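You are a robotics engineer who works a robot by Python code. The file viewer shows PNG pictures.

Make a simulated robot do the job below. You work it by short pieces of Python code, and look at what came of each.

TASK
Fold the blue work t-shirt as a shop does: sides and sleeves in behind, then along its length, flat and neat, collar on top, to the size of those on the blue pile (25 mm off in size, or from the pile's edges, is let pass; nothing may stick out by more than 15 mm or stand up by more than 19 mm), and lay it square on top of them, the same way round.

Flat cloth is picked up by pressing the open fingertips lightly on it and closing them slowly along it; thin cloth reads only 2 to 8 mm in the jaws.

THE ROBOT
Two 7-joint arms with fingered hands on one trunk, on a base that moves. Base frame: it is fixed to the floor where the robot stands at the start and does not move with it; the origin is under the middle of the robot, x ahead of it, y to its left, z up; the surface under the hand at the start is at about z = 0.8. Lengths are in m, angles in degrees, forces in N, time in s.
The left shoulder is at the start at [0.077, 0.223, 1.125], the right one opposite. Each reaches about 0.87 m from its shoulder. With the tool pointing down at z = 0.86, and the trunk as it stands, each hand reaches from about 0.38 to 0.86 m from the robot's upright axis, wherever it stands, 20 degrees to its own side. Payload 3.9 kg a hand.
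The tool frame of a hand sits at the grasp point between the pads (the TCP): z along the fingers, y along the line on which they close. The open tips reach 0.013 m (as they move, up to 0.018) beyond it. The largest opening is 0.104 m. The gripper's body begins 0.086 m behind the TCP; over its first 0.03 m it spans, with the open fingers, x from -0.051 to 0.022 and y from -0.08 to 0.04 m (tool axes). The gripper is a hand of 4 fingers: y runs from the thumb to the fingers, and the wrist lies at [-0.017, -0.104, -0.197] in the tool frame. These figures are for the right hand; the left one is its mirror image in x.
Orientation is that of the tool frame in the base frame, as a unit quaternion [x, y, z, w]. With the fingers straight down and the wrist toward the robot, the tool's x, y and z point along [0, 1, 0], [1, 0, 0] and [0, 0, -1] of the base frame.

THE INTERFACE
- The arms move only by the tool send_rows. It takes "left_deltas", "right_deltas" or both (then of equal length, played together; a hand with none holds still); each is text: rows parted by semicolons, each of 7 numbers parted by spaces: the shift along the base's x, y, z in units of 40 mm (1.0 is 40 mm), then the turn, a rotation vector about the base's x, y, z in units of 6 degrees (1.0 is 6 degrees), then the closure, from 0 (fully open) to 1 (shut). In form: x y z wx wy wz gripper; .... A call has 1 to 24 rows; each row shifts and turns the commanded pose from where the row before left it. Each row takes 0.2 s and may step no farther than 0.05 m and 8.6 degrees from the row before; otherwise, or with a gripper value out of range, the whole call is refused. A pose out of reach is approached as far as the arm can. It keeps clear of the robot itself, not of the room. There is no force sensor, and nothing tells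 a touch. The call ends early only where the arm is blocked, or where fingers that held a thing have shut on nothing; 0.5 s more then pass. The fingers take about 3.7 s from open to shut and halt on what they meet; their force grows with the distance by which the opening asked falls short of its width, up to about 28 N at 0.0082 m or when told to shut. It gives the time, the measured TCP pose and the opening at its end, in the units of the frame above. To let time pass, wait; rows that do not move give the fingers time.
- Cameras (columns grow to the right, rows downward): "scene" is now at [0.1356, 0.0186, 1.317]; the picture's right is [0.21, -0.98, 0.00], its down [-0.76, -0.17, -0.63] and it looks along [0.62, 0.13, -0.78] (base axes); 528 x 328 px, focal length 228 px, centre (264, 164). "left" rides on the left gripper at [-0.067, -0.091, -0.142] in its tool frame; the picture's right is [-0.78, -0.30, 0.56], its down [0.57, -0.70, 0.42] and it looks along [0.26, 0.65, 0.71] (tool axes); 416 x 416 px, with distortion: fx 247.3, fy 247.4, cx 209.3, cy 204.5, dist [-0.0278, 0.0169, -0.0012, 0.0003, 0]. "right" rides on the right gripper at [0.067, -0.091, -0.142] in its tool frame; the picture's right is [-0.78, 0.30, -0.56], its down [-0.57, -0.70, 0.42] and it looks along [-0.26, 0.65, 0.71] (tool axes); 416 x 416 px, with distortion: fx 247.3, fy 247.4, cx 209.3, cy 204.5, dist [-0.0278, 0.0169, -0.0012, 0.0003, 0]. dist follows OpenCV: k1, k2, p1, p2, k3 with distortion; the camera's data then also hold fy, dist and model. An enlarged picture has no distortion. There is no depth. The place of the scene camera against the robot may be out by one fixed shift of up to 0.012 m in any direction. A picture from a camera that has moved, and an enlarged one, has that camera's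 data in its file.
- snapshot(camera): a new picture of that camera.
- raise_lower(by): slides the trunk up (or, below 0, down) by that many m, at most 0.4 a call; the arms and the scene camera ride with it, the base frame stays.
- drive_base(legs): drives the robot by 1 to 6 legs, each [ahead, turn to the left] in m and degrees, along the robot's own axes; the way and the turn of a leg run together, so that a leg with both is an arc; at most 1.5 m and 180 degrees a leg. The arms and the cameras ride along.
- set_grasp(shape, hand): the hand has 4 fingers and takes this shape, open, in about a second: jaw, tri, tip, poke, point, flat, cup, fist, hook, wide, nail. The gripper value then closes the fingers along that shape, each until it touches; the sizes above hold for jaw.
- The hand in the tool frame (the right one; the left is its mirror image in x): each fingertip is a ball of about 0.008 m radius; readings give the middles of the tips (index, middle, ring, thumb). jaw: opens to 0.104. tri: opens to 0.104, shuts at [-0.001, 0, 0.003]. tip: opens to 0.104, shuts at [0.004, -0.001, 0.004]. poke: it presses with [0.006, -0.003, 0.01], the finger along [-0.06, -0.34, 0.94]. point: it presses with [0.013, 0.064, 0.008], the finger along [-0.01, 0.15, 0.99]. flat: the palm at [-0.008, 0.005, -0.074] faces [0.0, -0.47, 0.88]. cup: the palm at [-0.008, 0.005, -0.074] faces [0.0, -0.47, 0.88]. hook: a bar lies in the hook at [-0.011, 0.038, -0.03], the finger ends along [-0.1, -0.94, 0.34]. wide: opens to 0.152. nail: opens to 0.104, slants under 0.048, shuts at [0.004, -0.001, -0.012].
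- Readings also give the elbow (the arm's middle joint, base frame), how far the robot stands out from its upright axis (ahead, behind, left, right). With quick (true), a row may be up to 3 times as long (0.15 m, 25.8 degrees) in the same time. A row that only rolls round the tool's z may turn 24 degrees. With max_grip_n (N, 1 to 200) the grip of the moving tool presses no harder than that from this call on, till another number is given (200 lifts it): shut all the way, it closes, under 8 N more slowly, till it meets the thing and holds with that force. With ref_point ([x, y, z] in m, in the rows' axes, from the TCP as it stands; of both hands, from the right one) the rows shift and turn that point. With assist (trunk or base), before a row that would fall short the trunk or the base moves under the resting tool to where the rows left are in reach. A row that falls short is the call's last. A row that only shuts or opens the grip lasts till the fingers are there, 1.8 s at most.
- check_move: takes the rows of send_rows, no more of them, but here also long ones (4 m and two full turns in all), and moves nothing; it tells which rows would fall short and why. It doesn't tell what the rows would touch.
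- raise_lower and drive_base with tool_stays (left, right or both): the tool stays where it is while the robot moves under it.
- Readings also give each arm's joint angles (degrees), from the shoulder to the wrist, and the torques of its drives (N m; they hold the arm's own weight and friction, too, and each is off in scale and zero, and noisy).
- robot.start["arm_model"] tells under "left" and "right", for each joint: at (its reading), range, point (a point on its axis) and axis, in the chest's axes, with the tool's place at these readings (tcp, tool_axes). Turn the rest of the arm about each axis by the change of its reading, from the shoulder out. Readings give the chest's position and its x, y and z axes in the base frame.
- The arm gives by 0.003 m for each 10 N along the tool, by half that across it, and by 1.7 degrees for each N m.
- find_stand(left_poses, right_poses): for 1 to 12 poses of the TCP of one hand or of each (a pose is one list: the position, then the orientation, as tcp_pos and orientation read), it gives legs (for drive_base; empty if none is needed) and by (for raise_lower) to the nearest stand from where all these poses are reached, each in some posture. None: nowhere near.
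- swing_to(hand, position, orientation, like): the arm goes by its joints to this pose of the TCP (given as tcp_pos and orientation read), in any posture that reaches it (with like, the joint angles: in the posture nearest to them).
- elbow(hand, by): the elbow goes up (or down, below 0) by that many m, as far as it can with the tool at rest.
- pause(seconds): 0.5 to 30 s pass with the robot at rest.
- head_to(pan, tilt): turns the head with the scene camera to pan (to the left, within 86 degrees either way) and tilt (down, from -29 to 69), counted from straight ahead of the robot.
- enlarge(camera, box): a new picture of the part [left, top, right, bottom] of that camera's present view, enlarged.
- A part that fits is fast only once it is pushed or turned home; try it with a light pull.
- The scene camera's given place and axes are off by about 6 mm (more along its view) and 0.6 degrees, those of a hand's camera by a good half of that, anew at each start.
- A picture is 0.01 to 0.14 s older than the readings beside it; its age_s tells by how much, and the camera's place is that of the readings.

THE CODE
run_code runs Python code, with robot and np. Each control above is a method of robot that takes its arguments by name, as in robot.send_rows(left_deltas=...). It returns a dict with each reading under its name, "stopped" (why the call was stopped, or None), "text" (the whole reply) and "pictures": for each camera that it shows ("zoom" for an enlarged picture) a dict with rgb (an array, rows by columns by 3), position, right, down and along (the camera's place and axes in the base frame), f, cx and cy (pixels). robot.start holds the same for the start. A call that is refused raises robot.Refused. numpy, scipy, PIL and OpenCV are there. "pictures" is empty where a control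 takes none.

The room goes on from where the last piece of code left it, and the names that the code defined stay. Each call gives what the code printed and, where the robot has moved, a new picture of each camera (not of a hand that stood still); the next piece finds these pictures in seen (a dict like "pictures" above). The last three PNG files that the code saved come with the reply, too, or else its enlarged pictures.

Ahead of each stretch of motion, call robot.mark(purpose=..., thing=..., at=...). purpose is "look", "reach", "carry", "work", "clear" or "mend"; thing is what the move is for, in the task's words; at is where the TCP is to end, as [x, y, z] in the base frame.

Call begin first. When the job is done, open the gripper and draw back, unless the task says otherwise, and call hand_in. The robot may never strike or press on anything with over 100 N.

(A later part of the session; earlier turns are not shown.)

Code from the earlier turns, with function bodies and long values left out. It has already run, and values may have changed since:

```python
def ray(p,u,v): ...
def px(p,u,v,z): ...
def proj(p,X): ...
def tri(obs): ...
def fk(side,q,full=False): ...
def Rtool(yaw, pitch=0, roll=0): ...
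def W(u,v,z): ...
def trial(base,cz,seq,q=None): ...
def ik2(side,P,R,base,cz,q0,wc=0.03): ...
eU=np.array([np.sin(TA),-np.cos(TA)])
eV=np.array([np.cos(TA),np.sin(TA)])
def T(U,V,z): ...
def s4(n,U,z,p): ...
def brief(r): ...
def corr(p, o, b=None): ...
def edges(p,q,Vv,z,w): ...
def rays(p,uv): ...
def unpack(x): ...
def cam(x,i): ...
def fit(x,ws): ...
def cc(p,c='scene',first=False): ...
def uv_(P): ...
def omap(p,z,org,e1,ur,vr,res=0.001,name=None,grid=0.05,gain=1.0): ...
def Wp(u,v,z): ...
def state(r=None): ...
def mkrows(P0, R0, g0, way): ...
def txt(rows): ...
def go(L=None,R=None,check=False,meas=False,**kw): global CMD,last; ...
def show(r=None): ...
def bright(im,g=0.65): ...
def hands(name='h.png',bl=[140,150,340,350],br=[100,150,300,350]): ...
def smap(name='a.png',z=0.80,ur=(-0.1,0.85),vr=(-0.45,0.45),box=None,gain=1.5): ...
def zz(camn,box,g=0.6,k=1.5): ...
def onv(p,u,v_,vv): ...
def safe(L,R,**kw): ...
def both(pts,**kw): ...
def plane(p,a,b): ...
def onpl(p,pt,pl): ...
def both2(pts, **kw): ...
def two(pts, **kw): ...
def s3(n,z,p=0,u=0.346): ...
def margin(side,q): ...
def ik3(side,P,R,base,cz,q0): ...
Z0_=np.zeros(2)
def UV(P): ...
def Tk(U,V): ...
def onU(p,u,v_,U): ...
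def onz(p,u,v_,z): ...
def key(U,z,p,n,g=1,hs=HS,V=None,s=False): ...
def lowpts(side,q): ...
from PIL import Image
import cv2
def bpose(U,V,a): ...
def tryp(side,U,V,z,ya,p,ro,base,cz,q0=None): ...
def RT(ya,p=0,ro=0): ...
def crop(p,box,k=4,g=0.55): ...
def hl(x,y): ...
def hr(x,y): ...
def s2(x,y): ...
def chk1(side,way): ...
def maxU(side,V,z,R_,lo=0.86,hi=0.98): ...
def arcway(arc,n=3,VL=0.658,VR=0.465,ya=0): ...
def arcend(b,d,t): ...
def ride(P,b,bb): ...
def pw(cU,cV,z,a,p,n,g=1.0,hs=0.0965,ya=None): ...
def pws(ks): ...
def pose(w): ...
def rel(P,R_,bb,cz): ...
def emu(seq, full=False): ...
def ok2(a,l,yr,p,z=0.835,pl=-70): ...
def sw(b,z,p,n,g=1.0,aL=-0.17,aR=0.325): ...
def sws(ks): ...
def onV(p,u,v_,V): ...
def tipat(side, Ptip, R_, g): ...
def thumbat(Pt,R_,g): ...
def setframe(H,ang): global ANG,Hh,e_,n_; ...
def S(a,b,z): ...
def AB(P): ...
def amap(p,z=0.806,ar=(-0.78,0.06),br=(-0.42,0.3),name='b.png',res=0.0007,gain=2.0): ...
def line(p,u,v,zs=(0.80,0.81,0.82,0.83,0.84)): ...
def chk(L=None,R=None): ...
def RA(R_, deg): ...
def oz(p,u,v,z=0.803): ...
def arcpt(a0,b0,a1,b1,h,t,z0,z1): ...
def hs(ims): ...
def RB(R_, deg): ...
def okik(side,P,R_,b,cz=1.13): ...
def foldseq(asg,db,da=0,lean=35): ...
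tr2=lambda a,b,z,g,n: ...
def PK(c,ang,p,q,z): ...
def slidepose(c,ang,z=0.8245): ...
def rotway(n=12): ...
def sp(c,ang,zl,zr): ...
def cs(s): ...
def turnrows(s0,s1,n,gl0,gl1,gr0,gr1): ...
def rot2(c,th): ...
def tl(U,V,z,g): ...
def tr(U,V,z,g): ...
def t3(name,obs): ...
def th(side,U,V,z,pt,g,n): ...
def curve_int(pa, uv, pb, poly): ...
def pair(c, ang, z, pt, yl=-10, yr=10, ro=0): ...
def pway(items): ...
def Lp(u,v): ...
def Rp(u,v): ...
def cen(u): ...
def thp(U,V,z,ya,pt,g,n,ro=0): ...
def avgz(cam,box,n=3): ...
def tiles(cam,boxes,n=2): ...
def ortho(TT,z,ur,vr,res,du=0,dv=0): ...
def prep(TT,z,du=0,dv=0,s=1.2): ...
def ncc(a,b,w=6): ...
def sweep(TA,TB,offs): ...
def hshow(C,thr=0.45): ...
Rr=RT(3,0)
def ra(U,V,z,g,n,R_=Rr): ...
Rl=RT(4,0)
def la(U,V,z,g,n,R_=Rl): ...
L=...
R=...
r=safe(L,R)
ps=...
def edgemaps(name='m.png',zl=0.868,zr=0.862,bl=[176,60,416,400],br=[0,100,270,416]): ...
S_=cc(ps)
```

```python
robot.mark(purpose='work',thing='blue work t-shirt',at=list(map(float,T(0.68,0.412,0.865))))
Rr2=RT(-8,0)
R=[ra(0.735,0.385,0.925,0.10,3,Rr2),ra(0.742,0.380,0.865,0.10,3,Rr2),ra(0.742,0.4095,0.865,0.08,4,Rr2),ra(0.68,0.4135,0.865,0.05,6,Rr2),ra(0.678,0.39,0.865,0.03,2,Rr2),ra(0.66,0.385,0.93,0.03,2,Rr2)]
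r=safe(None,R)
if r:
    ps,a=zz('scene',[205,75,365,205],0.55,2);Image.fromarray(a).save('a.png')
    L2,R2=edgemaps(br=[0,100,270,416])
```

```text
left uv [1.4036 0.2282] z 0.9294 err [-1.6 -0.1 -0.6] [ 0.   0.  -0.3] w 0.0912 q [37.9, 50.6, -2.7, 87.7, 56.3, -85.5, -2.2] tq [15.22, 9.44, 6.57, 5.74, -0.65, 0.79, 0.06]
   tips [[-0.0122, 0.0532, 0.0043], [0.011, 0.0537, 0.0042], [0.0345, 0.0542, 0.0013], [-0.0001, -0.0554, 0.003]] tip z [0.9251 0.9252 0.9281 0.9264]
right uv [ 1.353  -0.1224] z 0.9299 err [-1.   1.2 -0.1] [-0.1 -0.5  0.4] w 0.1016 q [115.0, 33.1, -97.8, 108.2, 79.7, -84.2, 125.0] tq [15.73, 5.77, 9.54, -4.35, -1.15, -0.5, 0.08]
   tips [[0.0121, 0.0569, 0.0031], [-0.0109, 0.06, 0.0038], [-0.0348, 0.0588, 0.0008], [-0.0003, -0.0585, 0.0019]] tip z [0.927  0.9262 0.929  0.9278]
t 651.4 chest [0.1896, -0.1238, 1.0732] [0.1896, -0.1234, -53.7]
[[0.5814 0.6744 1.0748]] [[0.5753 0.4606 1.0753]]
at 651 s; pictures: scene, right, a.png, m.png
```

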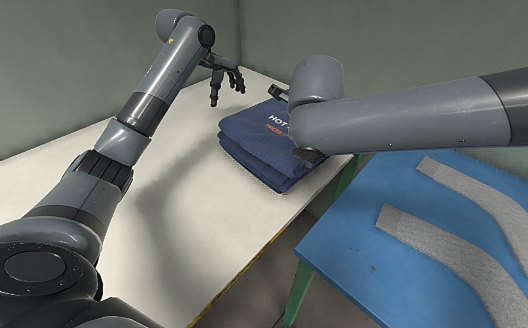

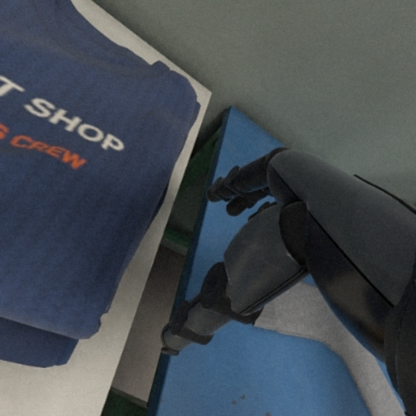

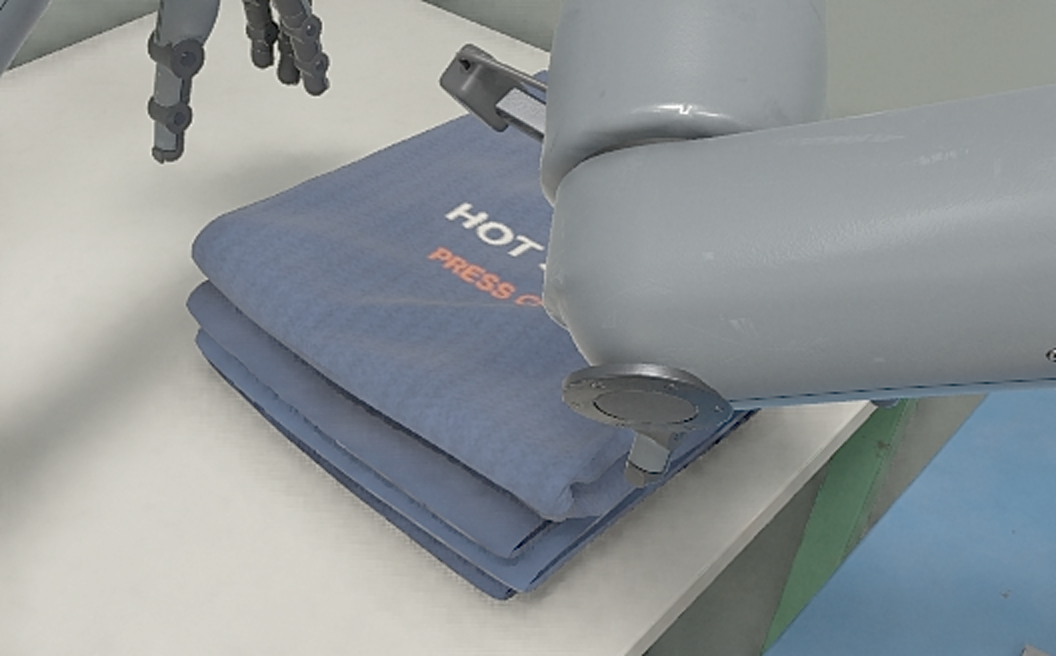

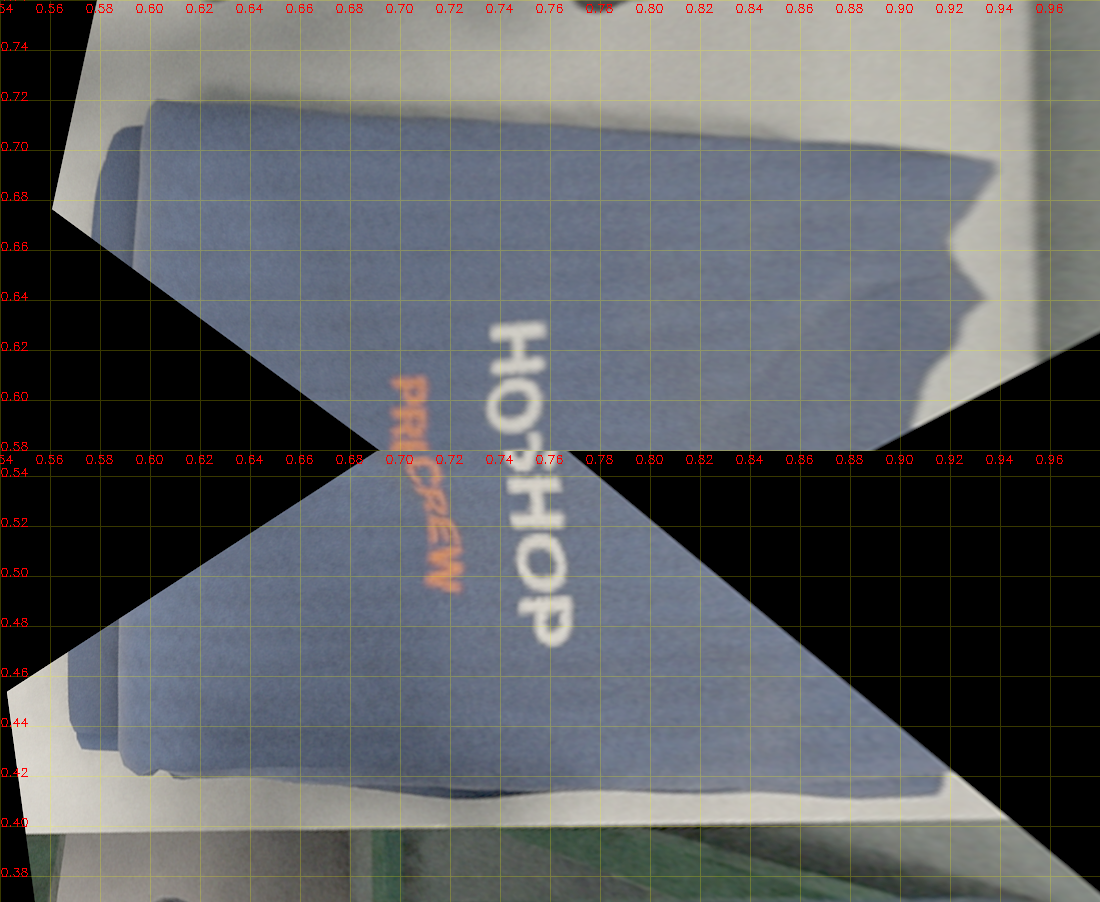

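```python
pl,b=zz('left',[205,0,365,160],0.42,1.8);pr,c=zz('right',[90,20,230,160],0.42,1.8)
Image.fromarray(np.hstack([b,c])).save('b.png');print(b.shape)
```

```text
(749, 749, 3)
at 651 s; pictures: b.png
```

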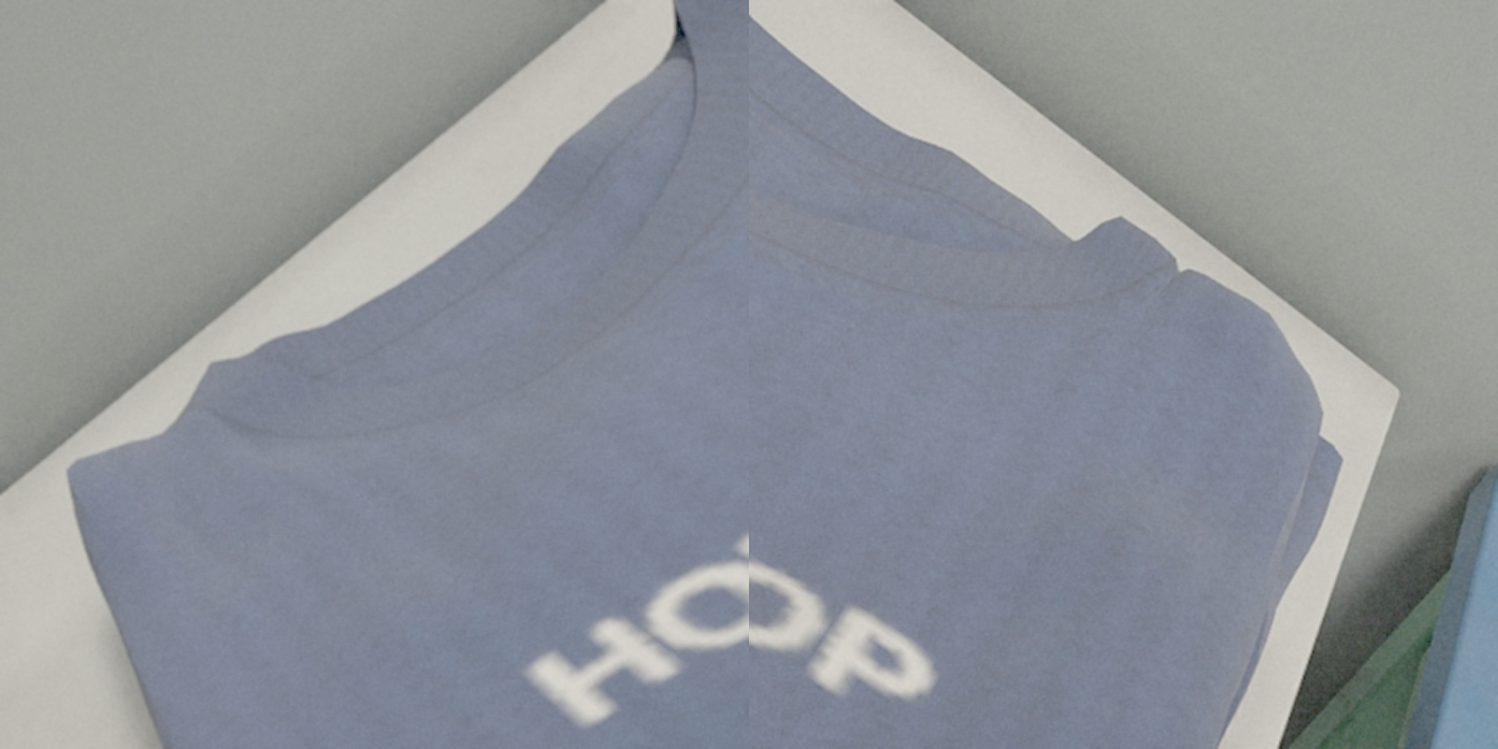

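```python
Rl2=RT(3,0);Rr3=RT(0,0)
L=[la(0.715,0.738,0.90,0.10,2,Rl2),la(0.724,0.735,0.867,0.10,2,Rl2),la(0.724,0.7125,0.867,0.08,4,Rl2),la(0.662,0.7155,0.867,0.05,6,Rl2),la(0.662,0.736,0.868,0.03,2,Rl2),la(0.69,0.735,0.93,0.1,2,Rl2),la(0.79,0.69,0.96,0.35,4,RT(2,-6))]
R=[ra(0.685,0.382,0.895,0.05,2,RT(-4,0)),ra(0.692,0.382,0.862,0.05,2,Rr3),ra(0.692,0.4065,0.862,0.03,4,Rr3),ra(0.637,0.409,0.862,0.0,6,Rr3),ra(0.637,0.386,0.863,0.0,2,Rr3),ra(0.67,0.39,0.93,0.1,2,Rr3),ra(0.79,0.44,0.96,0.35,4,RT(8,-6))]
r=safe(L,R)
if r:
    ps,a=zz('scene',[205,75,365,205],0.55,2);Image.fromarray(a).save('a.png')
```

```text
left uv [1.5191 0.1651] z 0.9595 err [-0.7  0.  -0.5] [-0.2 -0.1  0.1] w 0.0704 q [69.1, 38.1, -20.7, 51.9, 52.3, -83.5, -5.7] tq [19.92, 7.48, 4.48, 6.29, -0.6, 0.7, 0.02]
   tips [[-0.0106, 0.0416, 0.0042], [0.0105, 0.041, 0.0037], [0.0331, 0.0416, -0.0003], [0.0016, -0.0416, 0.0034]] tip z [0.9511 0.9517 0.9556 0.9603]
right uv [ 1.4897 -0.083 ] z 0.9594 err [-0.6  0.1 -0.6] [-0.4 -0.3  0.2] w 0.0692 q [108.9, 24.3, -94.9, 70.9, 84.3, -71.7, 82.4] tq [19.85, 7.42, 8.58, -4.37, -1.26, 0.12, 0.16]
   tips [[0.0113, 0.0416, 0.0044], [-0.0105, 0.0403, 0.004], [-0.0331, 0.0415, -0.0001], [0.0005, -0.0419, 0.0025]] tip z [0.951  0.9515 0.9555 0.9609]
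t 656.8 chest [0.1898, -0.1235, 1.0733] [0.1896, -0.1234, -53.7]
at 657 s; pictures: scene, right, left, a.png
```

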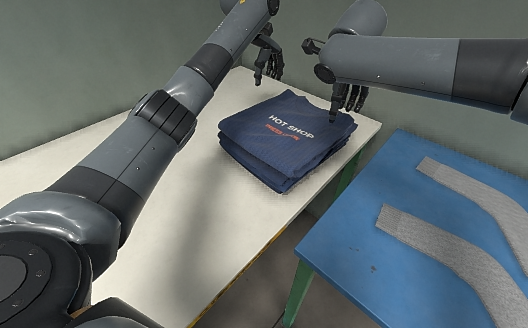

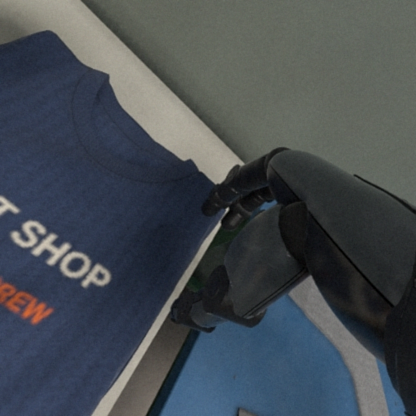

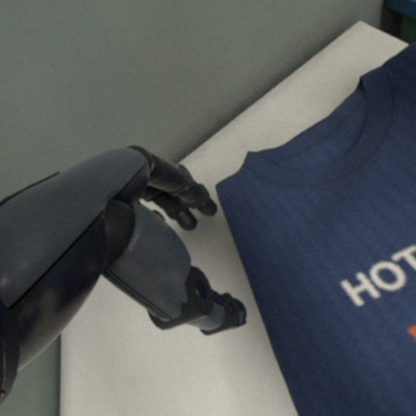

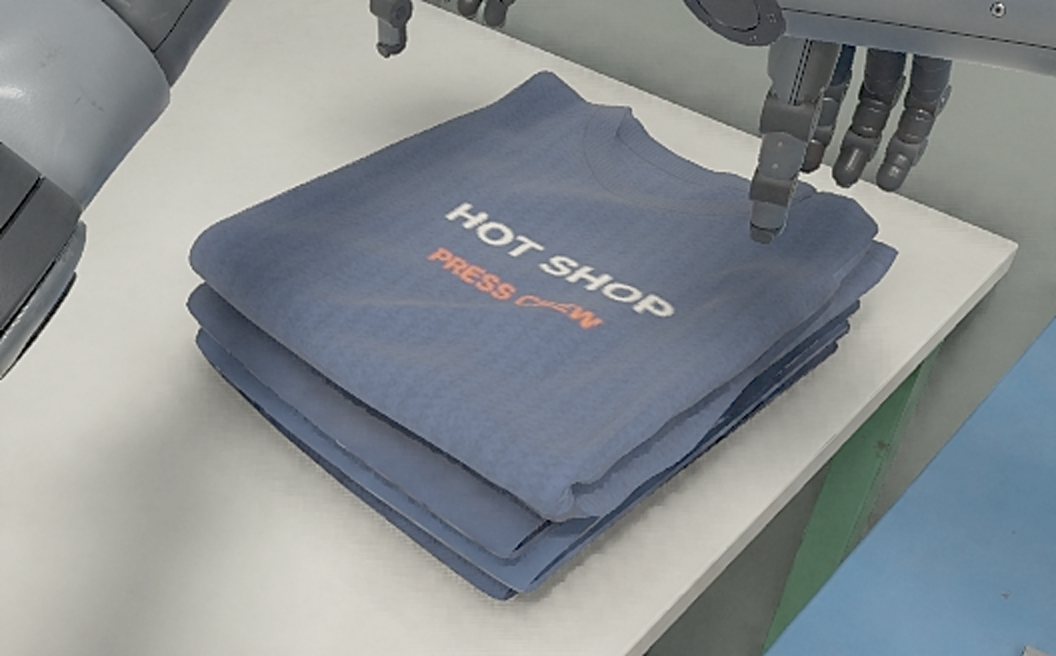

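```python
TL=tiles('left',[[x,y,x+120,y+120] for x in (200,296) for y in (30,140,250)],1)
TR=tiles('right',[[x,y,x+120,y+120] for x in (0,110) for y in (20,130,240)],1)
zs=np.arange(0.835,0.895,0.001);ur=(0.70,0.96);vr=(0.39,0.74)
def sweep(TA,TB,offs,box=(60,290,60,200),w=5):
    A=[prep(TA,z,s=1.0) for z in zs];best=None
    for off in offs:
        C=[]
        for (a,ma),z in zip(A,zs):
            b,mb=prep(TB,z,*off,s=1.0);C.append(np.where(ma&mb,ncc(a,b,w),0))
        C=np.array(C);sc=C.max(0)[box[0]:box[1],box[2]:box[3]].mean();print(off,round(float(sc),3),end='; ')
        if best is None or sc>best[0]: best=(sc,off,C)
    print();return best
b=sweep(TL,TR,[(d,0) for d in (-0.004,-0.003,-0.002,-0.001,0)])
def hshow(C,thr=0.45,z0=0.84,k=3,step=0.02):
    zb=zs[C.argmax(0)];ok=C.max(0)>thr
    im=cv2.applyColorMap(np.clip((zb-z0)/0.05*255,0,255).astype(np.uint8),cv2.COLORMAP_JET)[:,:,::-1].copy();im[~ok]=60
    im=cv2.resize(im,None,fx=k,fy=k,interpolation=cv2.INTER_NEAREST)
    for u in np.arange(ur[0]+0.01,ur[1],step):
        cv2.putText(im,'%.2f'%u,(int((u-ur[0])*1000*k)-14,10),0,0.35,(255,255,255),1)
        for v in np.arange(vr[0]+0.01,vr[1],step):
            i,j=int((vr[1]-v)*1000),int((u-ur[0])*1000)
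            if ok[i,j]: cv2.putText(im,'%d'%round(zb[i,j]*1000-800),(j*k-8,i*k+4),0,0.4,(0,0,0),1)
    for v in np.arange(vr[0]+0.01,vr[1],step): cv2.putText(im,'%.2f'%v,(0,int((vr[1]-v)*1000*k)+14),0,0.35,(255,255,255),1)
    return im
Image.fromarray(hshow(b[2],0.5)).save('m.png')
L2,R2=edgemaps('e.png',bl=[176,100,416,416],br=[0,100,270,416])
```

```text
left [np.float64(0.0), np.float64(0.0), np.float64(0.0), np.float64(0.0), np.float64(0.0), np.float64(0.0)]
right [np.float64(0.0), np.float64(0.0), np.float64(0.0), np.float64(0.0), np.float64(0.0), np.float64(0.0)]
(-0.004, 0) 0.212; (-0.003, 0) 0.27; (-0.002, 0) 0.406; (-0.001, 0) 0.496; (0, 0) 0.417; 
[[0.717  0.6282 1.113 ]] [[0.7032 0.4931 1.1132]]
at 657 s; pictures: m.png, e.png
```

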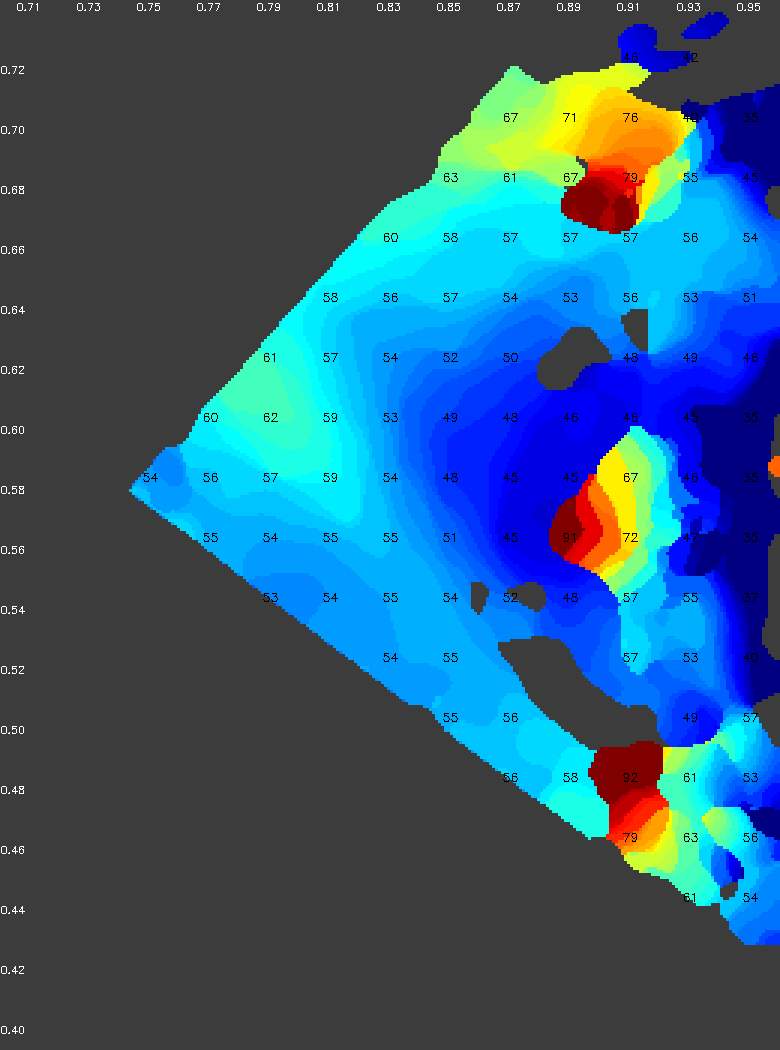

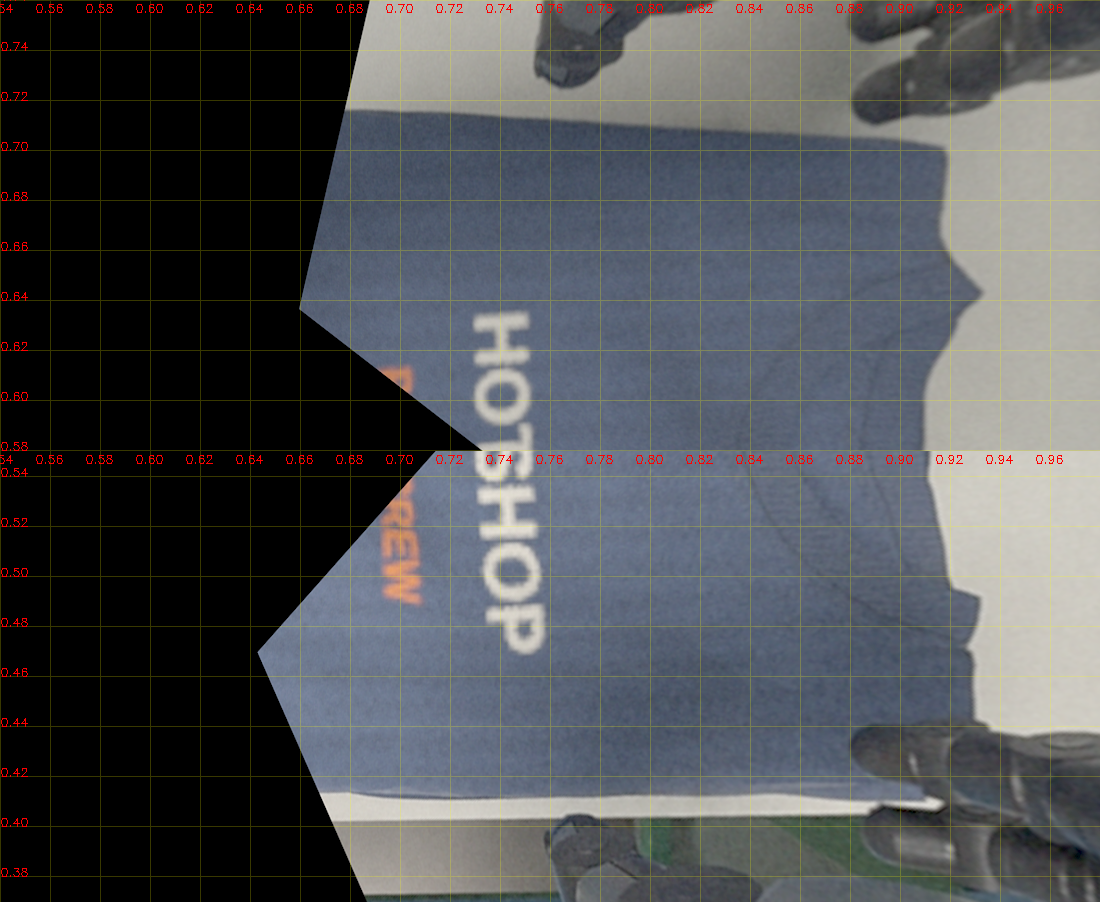

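```python
import os,glob
print(os.getcwd(),len(os.listdir('.')),sorted(os.listdir('.'))[:30])
cands=[]
for k_,v_ in list(globals().items()):
    try:
        if isinstance(v_,dict) and 'rgb' in v_ and 'position' in v_:
            q=proj(v_,np.array([T(0.6,0.44,0.845),T(0.6,0.71,0.845),T(0.9,0.43,0.845),T(0.9,0.70,0.845)]));H,W=v_['rgb'].shape[:2]
            ok=((q[:,0]>0)&(q[:,0]<W)&(q[:,1]>0)&(q[:,1]<H)).sum()
            if ok>=3: cands.append((k_,int(ok),np.round(UV(v_['position'])[0],2).tolist(),round(float(v_['f']))))
    except Exception as e: pass
for c_ in cands: print(c_)
```

```text
/workdir/runs/start0 22 ['.link', '.mark', '.new', '.shown', 'a.png', 'b.png', 'c.png', 'd.png', 'e.png', 'f.png', 'h.png', 'm.png', 'now.json', 'now.png', 'o0.png', 'o1.png', 'pics', 'printed.txt', 's.png', 's2.png', 'z.png', 'z2.png']
('p', 3, [0.03, 0.14, 1.36], 228)
('Z2', 3, [0.02, 0.14, 1.32], 575)
('Z0', 3, [0.02, 0.14, 1.32], 228)
('S1', 4, [0.31, 0.19, 1.47], 228)
('ZP', 4, [0.09, 0.11, 1.33], 879)
('ZR', 4, [0.15, 0.38, 1.23], 245)
('R0', 4, [0.15, 0.38, 1.23], 247)
('S2', 4, [0.31, 0.19, 1.34], 575)
('A_', 3, [0.31, 0.43, 1.02], 322)
('qs', 4, [0.31, 0.19, 1.47], 228)
('ql', 3, [0.43, 0.63, 1.07], 364)
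('qr', 3, [0.43, 0.5, 1.07], 357)
('S_', 4, [0.29, 0.22, 1.28], 575)
('PS', 4, [0.13, 0.23, 1.46], 680)
('PLc', 4, [-0.03, 0.7, 1.31], 728)
('PRc', 4, [-0.02, 0.62, 1.32], 890)
('PS2', 4, [0.31, 0.19, 1.46], 623)
('PS3', 4, [0.31, 0.19, 1.46], 598)
('PILE', 4, [0.31, 0.19, 1.47], 534)
('pl_', 3, [0.43, 0.62, 1.06], 364)
('pr_', 3, [0.44, 0.5, 1.07], 357)
('ps_', 4, [0.31, 0.19, 1.46], 680)
('ps', 4, [0.29, 0.23, 1.28], 575)
('S3', 4, [0.31, 0.19, 1.34], 498)
('L_', 3, [0.62, 0.64, 1.16], 245)
('pp', 3, [0.03, 0.14, 1.36], 879)
('R_c', 3, [0.61, 0.49, 1.16], 245)
('Sold', 4, [0.29, 0.22, 1.28], 575)
at 657 s; pictures: none, as the robot has not moved
```

```python
ims=[]
for nm in ('ZP','S1','S2','S3','PS','PILE'):
    im=omap(globals()[nm],0.845,Z0_,eU,(0.52,0.98),(0.38,0.78),res=0.001,gain=1.6,grid=0.05).copy();cv2.putText(im,nm,(200,390),0,0.7,(255,0,0),2);ims.append(im)
Image.fromarray(np.vstack([np.hstack(ims[:3]),np.hstack(ims[3:])])).save('m.png')
```

```text
at 657 s; pictures: m.png
```

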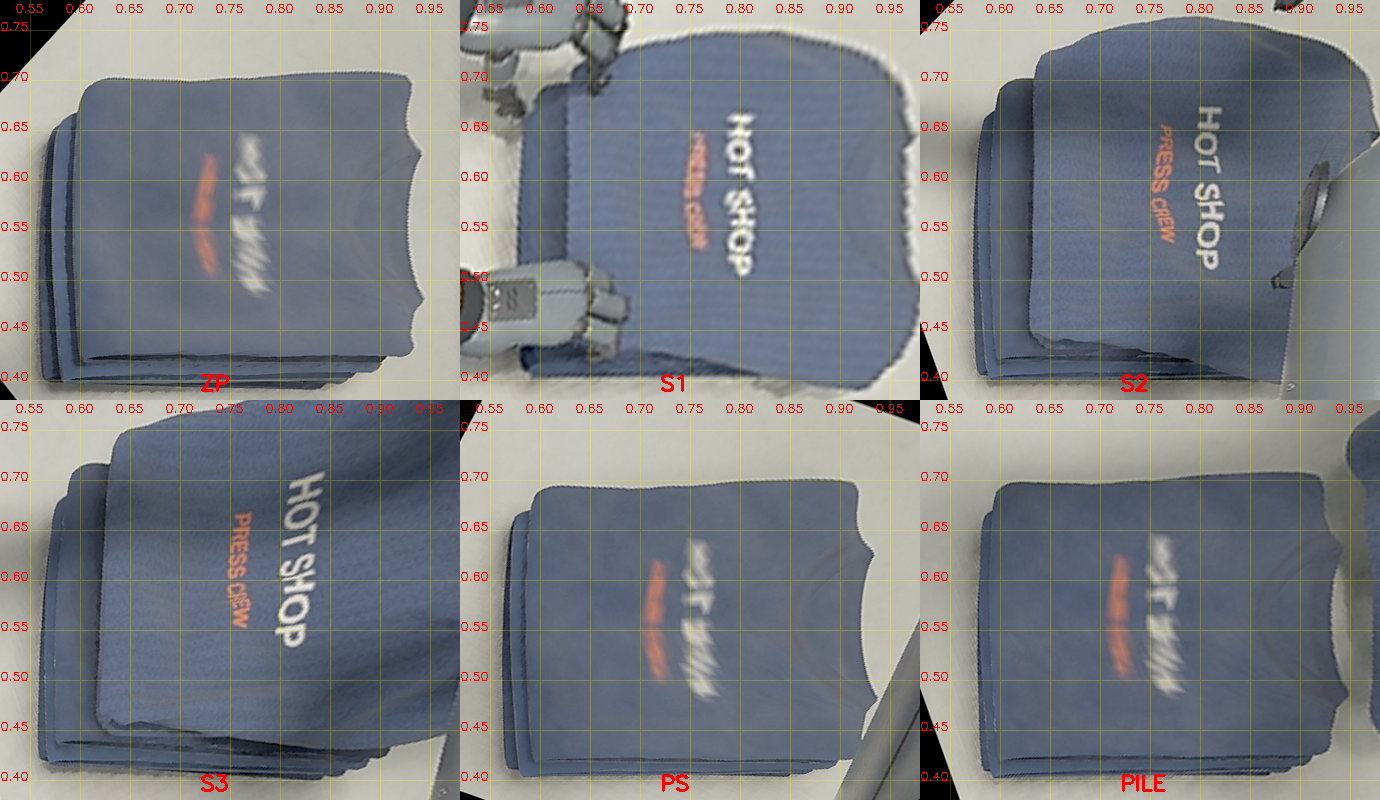

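```python
robot.mark(purpose='look',thing='blue work t-shirt',at=list(map(float,T(0.69,0.81,0.85))))
r=safe([(T(0.74,0.78,0.93),RT(-8,18),0.45,4),(T(0.69,0.81,0.85),RT(-20,42),0.55,4)],None)
if r:
    pl,b=zz('left',[196,60,416,280],0.45,2.4);Image.fromarray(b).save('b.png');L_=cc(pl,'left');print(UV(L_['position']))
```

```text
left uv [1.4352 0.2954] z 0.8495 err [-0.7 -1.5 -0.5] [-0.5 -0.1 -0. ] w 0.0464 q [37.9, 42.6, 21.1, 48.7, 95.0, -72.2, -74.0] tq [16.26, 12.39, 2.78, 8.19, 0.72, 0.27, 0.1]
   tips [[-0.0101, 0.0312, 0.0039], [0.0106, 0.0312, 0.0043], [0.032, 0.0309, 0.001], [-0.0005, -0.0322, 0.0029]] tip z [0.8677 0.8674 0.8697 0.8256]
right uv [ 1.49   -0.0827] z 0.9589 err [-0.2 -0.1 -1.1] [-0.4 -0.3  0.2] w 0.0692 q [108.9, 24.3, -94.9, 70.8, 84.3, -71.7, 82.4] tq [19.99, 6.96, 8.36, -4.87, -1.2, 0.05, 0.08]
   tips [[0.0113, 0.0416, 0.0044], [-0.0105, 0.0403, 0.004], [-0.0331, 0.0415, -0.0001], [0.0005, -0.0419, 0.0025]] tip z [0.9505 0.951  0.955  0.9604]
t 658.9 chest [0.1901, -0.1238, 1.0733] [0.1896, -0.1234, -53.7]
[[0.5166 0.8108 0.8954]]
at 659 s; pictures: scene, left, b.png
```

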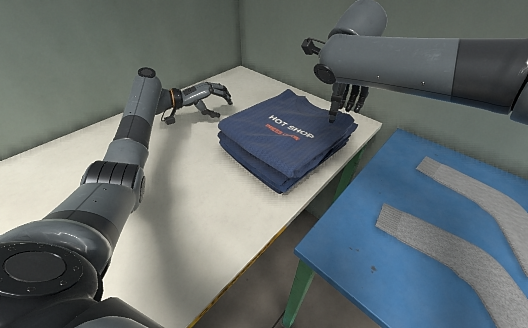

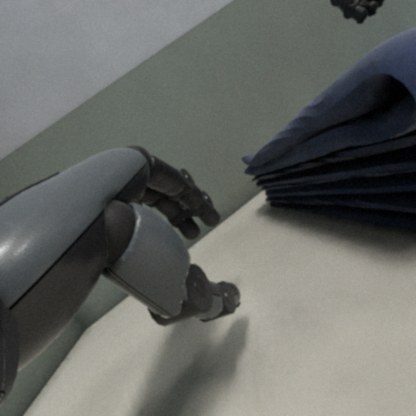

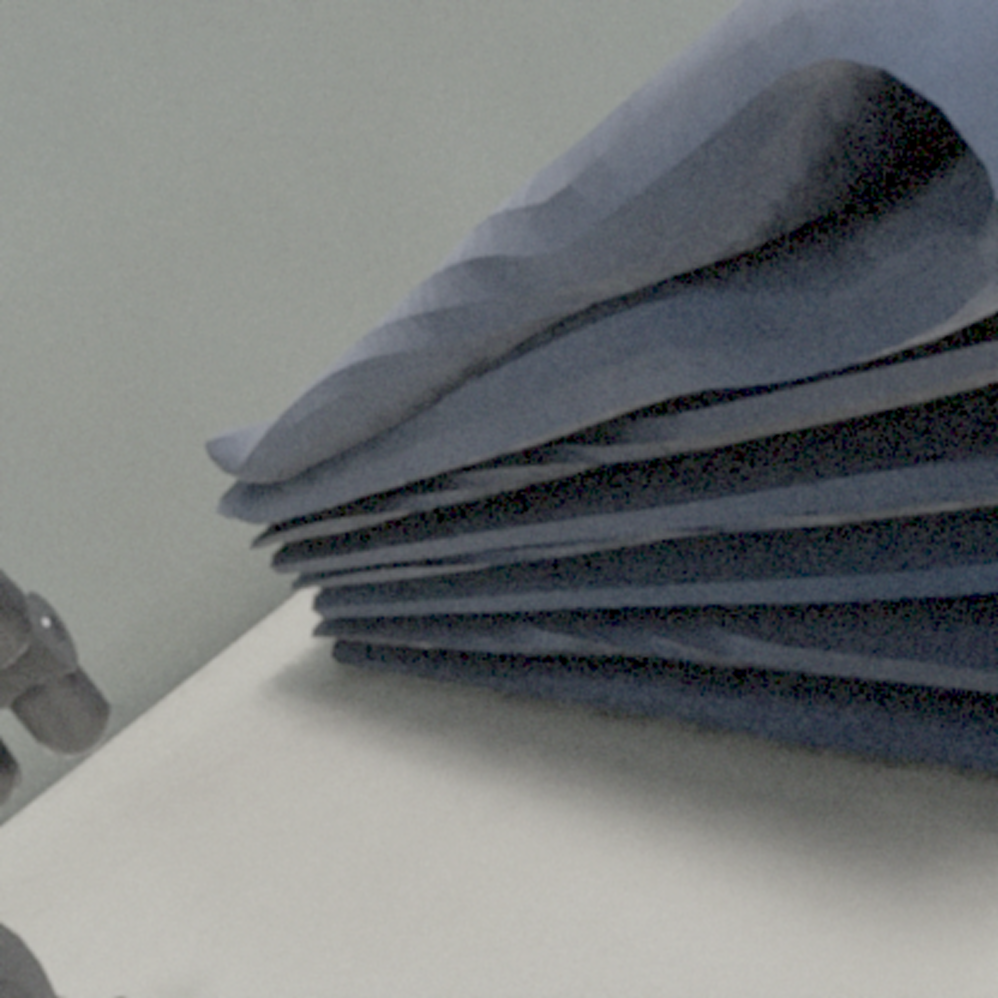

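```python
pl=robot.enlarge(camera='left',box=[216,10,416,260])['pictures']['zoom'];L_=cc(pl,'left')
def vmap(p,A,B,zr=(0.79,0.91),res=0.0003,gain=2.2,ext=(-0.02,0.36)):
    A=np.array(A);B=np.array(B);e=(B-A)/np.linalg.norm(B-A)
    ss=np.arange(ext[0],ext[1],res);zz_=np.arange(zr[1],zr[0],-res);Sg,Zg=np.meshgrid(ss,zz_)
    U_=A[0]+Sg*e[0];V_=A[1]+Sg*e[1]
    P=np.c_[np.outer(U_.ravel(),eU)+np.outer(V_.ravel(),eV),Zg.ravel()]
    uv=proj(p,P).astype(np.float32)
    im=cv2.remap(np.ascontiguousarray(p['rgb']),uv[:,0].reshape(Sg.shape)-0.5,uv[:,1].reshape(Sg.shape)-0.5,cv2.INTER_CUBIC)
    im=(255*(im/255.)**(1/gain)).astype(np.uint8);ov=im.copy()
    for z_ in np.arange(zr[0],zr[1],0.01):
        i=int(round((zr[1]-z_)/res));cv2.line(ov,(0,i),(im.shape[1],i),(255,255,0),1)
    im=cv2.addWeighted(im,0.75,ov,0.25,0)
    for z_ in np.arange(zr[0],zr[1],0.01): cv2.putText(im,'%.2f'%z_,(0,int(round((zr[1]-z_)/res))),0,0.4,(255,0,0),1)
    for s_ in np.arange(0,ext[1],0.04): cv2.putText(im,'%.2f'%(A[0]+s_*e[0]),(int((s_-ext[0])/res)-12,12),0,0.4,(255,0,0),1)
    return im
Image.fromarray(vmap(L_,(0.60,0.716),(0.90,0.699))).save('m.png')
pl,b=zz('left',[296,0,416,120],0.45,2);Image.fromarray(b).save('b.png');Lz=cc(pl,'left')
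```

```text
at 659 s; pictures: m.png, b.png
```

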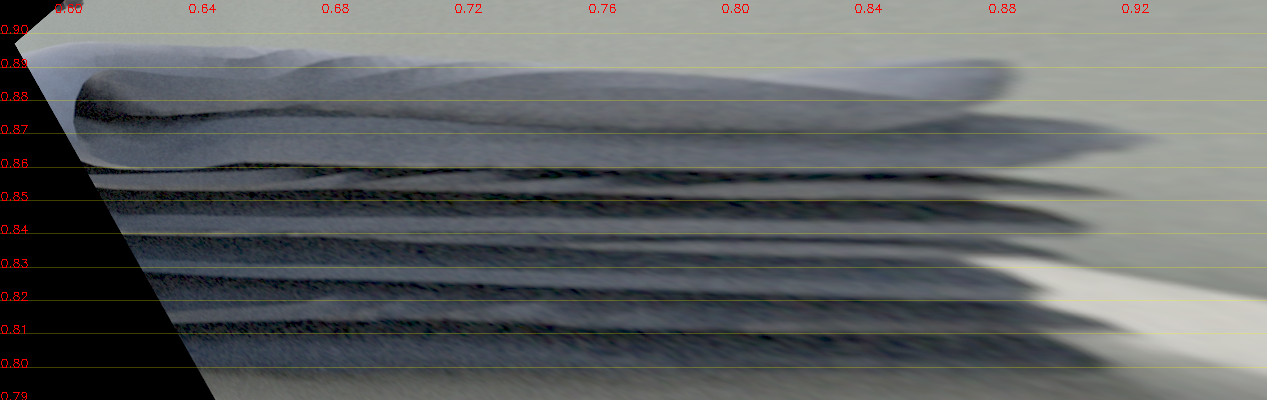

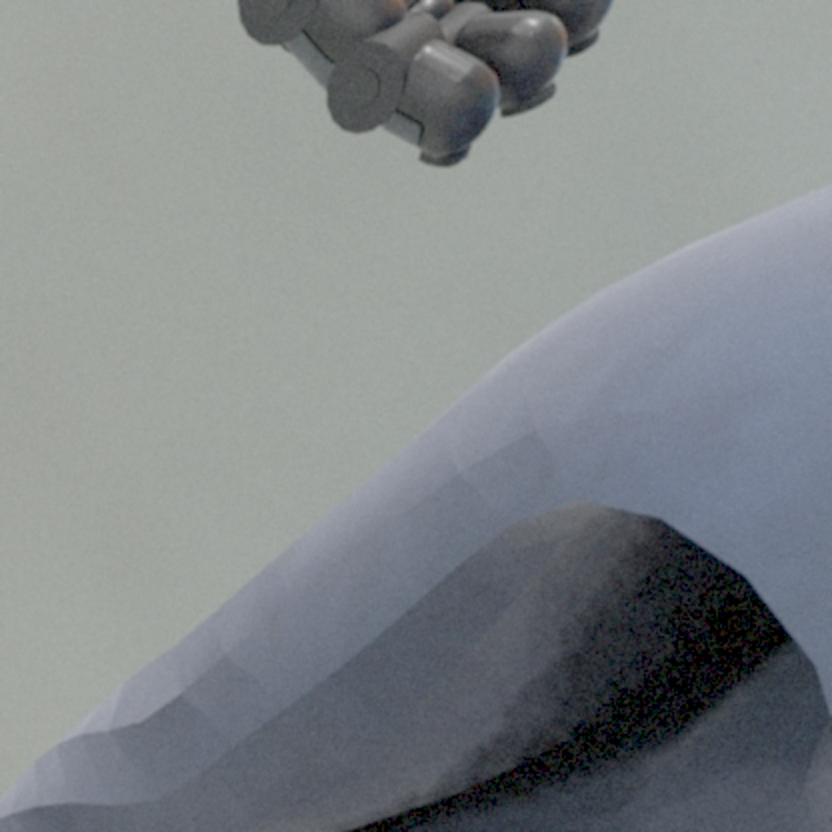

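```python
robot.mark(purpose='work',thing='blue work t-shirt',at=list(map(float,T(0.82,0.672,0.88))))
R0_=RT(-2,0)
L=[(T(0.72,0.77,0.925),RT(-10,22),0.42,3),(T(0.80,0.68,0.925),R0_,0.22,4),(T(0.808,0.673,0.90),R0_,0.2,1),(T(0.808,0.673,0.8795),R0_,0.17,2),(T(0.822,0.6725,0.8795),R0_,0.14,4),(T(0.82,0.673,0.925),R0_,0.11,2)]
r=safe(L,None)
Rp_=RT(-2,-8)
def tp(U,V,z,g,n): return (tipat('left',T(U,V,z),Rp_,g),Rp_,g,n)
L=[tp(0.622,0.68,0.925,0.35,7),tp(0.622,0.68,0.89,0.33,2),tp(0.622,0.68,0.873,0.3,3)]
r=safe(L,None)
if r:
    ps,a=zz('scene',[205,75,365,205],0.55,2);Image.fromarray(a).save('a.png')
```

```text
left uv [1.5476 0.1441] z 0.9242 err [-1.  -0.9 -0.8] [0.2 0.  0.1] w 0.0916 q [66.1, 35.3, -20.8, 51.5, 53.2, -74.5, -9.4] tq [21.21, 6.55, 4.57, 6.14, -0.64, 0.77, 0.05]
   tips [[-0.0117, 0.053, 0.0042], [0.0112, 0.0537, 0.0046], [0.0336, 0.0531, 0.001], [0.0004, -0.0558, 0.0028]] tip z [0.9198 0.9194 0.923  0.9216]
right uv [ 1.49   -0.0832] z 0.959 err [-0.6 -0.2 -1. ] [-0.4 -0.4  0.1] w 0.0692 q [108.9, 24.3, -94.9, 70.8, 84.3, -71.7, 82.4] tq [20.11, 7.37, 8.65, -4.58, -1.18, 0.14, 0.11]
   tips [[0.0113, 0.0416, 0.0044], [-0.0105, 0.0403, 0.004], [-0.0331, 0.0415, -0.0001], [0.0005, -0.0419, 0.0025]] tip z [0.9507 0.9511 0.955  0.9605]
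t 662.5 chest [0.1897, -0.1239, 1.0733] [0.1896, -0.1234, -53.7]
left uv [1.3071 0.1697] z 0.884 err [-1.3 -0.9  0.9] [-0.2  0.2 -0. ] w 0.0744 q [19.5, 53.0, 2.4, 110.9, 60.9, -92.7, 2.8] tq [10.84, 8.44, 6.7, 3.94, -0.69, 0.52, -0.01]
   tips [[-0.0111, 0.0436, 0.0035], [0.0113, 0.0436, 0.0038], [0.0335, 0.0439, 0.0004], [0.0005, -0.045, 0.0032]] tip z [0.8746 0.8742 0.8774 0.887 ]
right uv [ 1.4897 -0.0831] z 0.9593 err [-0.7  0.1 -0.7] [-0.4 -0.4  0.1] w 0.0692 q [108.8, 24.3, -94.9, 70.8, 84.3, -71.7, 82.4] tq [19.96, 7.28, 8.54, -4.73, -1.19, 0.13, 0.09]
   tips [[0.0113, 0.0416, 0.0044], [-0.0105, 0.0403, 0.004], [-0.0331, 0.0415, -0.0001], [0.0005, -0.0419, 0.0025]] tip z [0.951  0.9514 0.9553 0.9608]
t 665.2 chest [0.1895, -0.1235, 1.0737] [0.1896, -0.1234, -53.7]
at 665 s; pictures: scene, left, a.png
```

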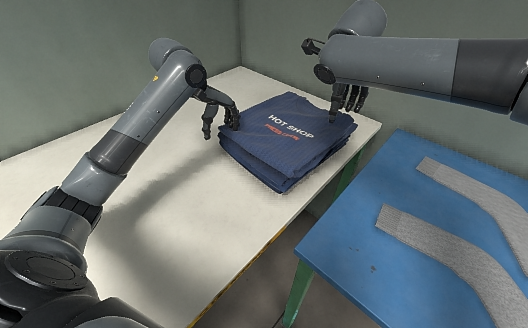

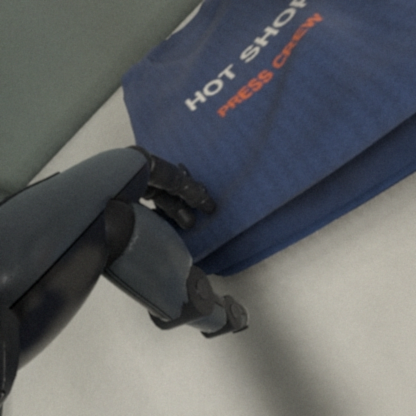

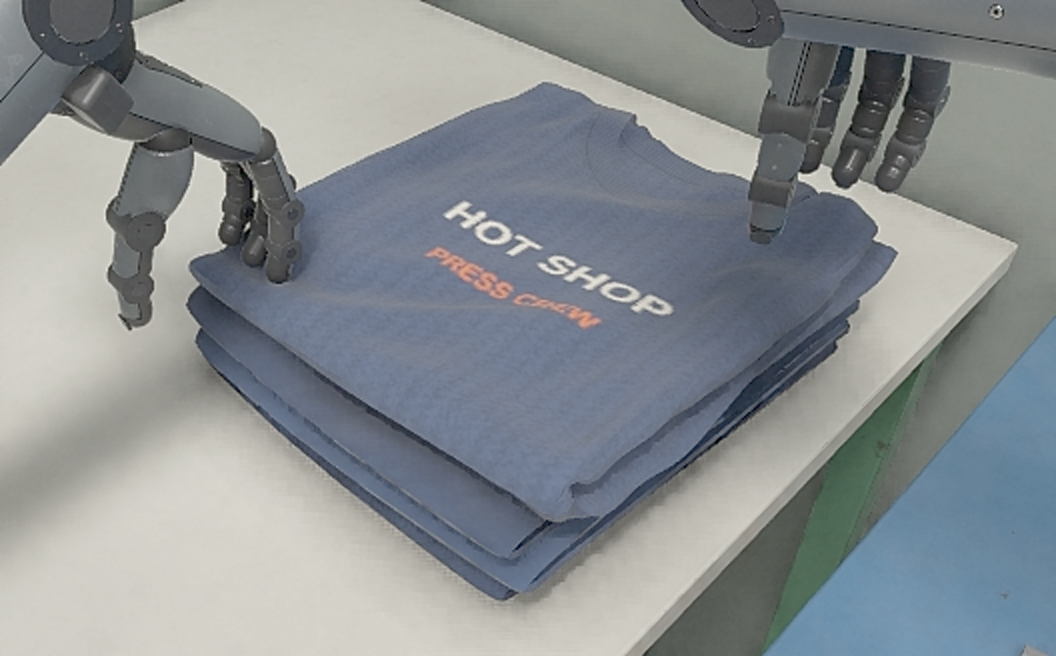

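```python
robot.mark(purpose='look',thing='blue work t-shirt',at=list(map(float,T(0.69,0.81,0.85))))
L=[tp(0.622,0.68,0.925,0.27,3),(T(0.64,0.775,0.925),RT(-10,17),0.42,4),(T(0.69,0.81,0.85),RT(-20,42),0.55,4)]
r=safe(L,None)
if r:
    pl=robot.enlarge(camera='left',box=[216,10,416,260])['pictures']['zoom'];L_=cc(pl,'left')
    Image.fromarray(vmap(L_,(0.60,0.716),(0.90,0.699))).save('m.png')
    ps,a=zz('scene',[205,75,365,205],0.55,2);Image.fromarray(a).save('a.png')
```

```text
left uv [1.4341 0.2961] z 0.8503 err [-0.5 -0.2  0.3] [-0.1 -0.1 -0.2] w 0.0464 q [38.6, 41.6, 23.3, 48.5, 92.1, -73.5, -73.7] tq [15.25, 11.7, 2.51, 8.62, 0.71, 0.43, 0.15]
   tips [[-0.0096, 0.0315, 0.0044], [0.0109, 0.032, 0.0038], [0.0324, 0.0311, -0.0001], [-0.0002, -0.031, 0.0026]] tip z [0.8681 0.8689 0.8713 0.8276]
right uv [ 1.4895 -0.0832] z 0.9595 err [-0.8  0.2 -0.5] [-0.4 -0.4  0.1] w 0.0692 q [108.8, 24.3, -94.9, 70.8, 84.3, -71.7, 82.4] tq [19.8, 6.93, 8.48, -4.8, -1.22, 0.09, 0.12]
   tips [[0.0113, 0.0416, 0.0044], [-0.0105, 0.0403, 0.004], [-0.0331, 0.0415, -0.0001], [0.0005, -0.0419, 0.0025]] tip z [0.9512 0.9516 0.9555 0.961 ]
t 668.0 chest [0.1894, -0.1234, 1.0737] [0.1896, -0.1234, -53.7]
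at 668 s; pictures: scene, left, m.png, a.png
```

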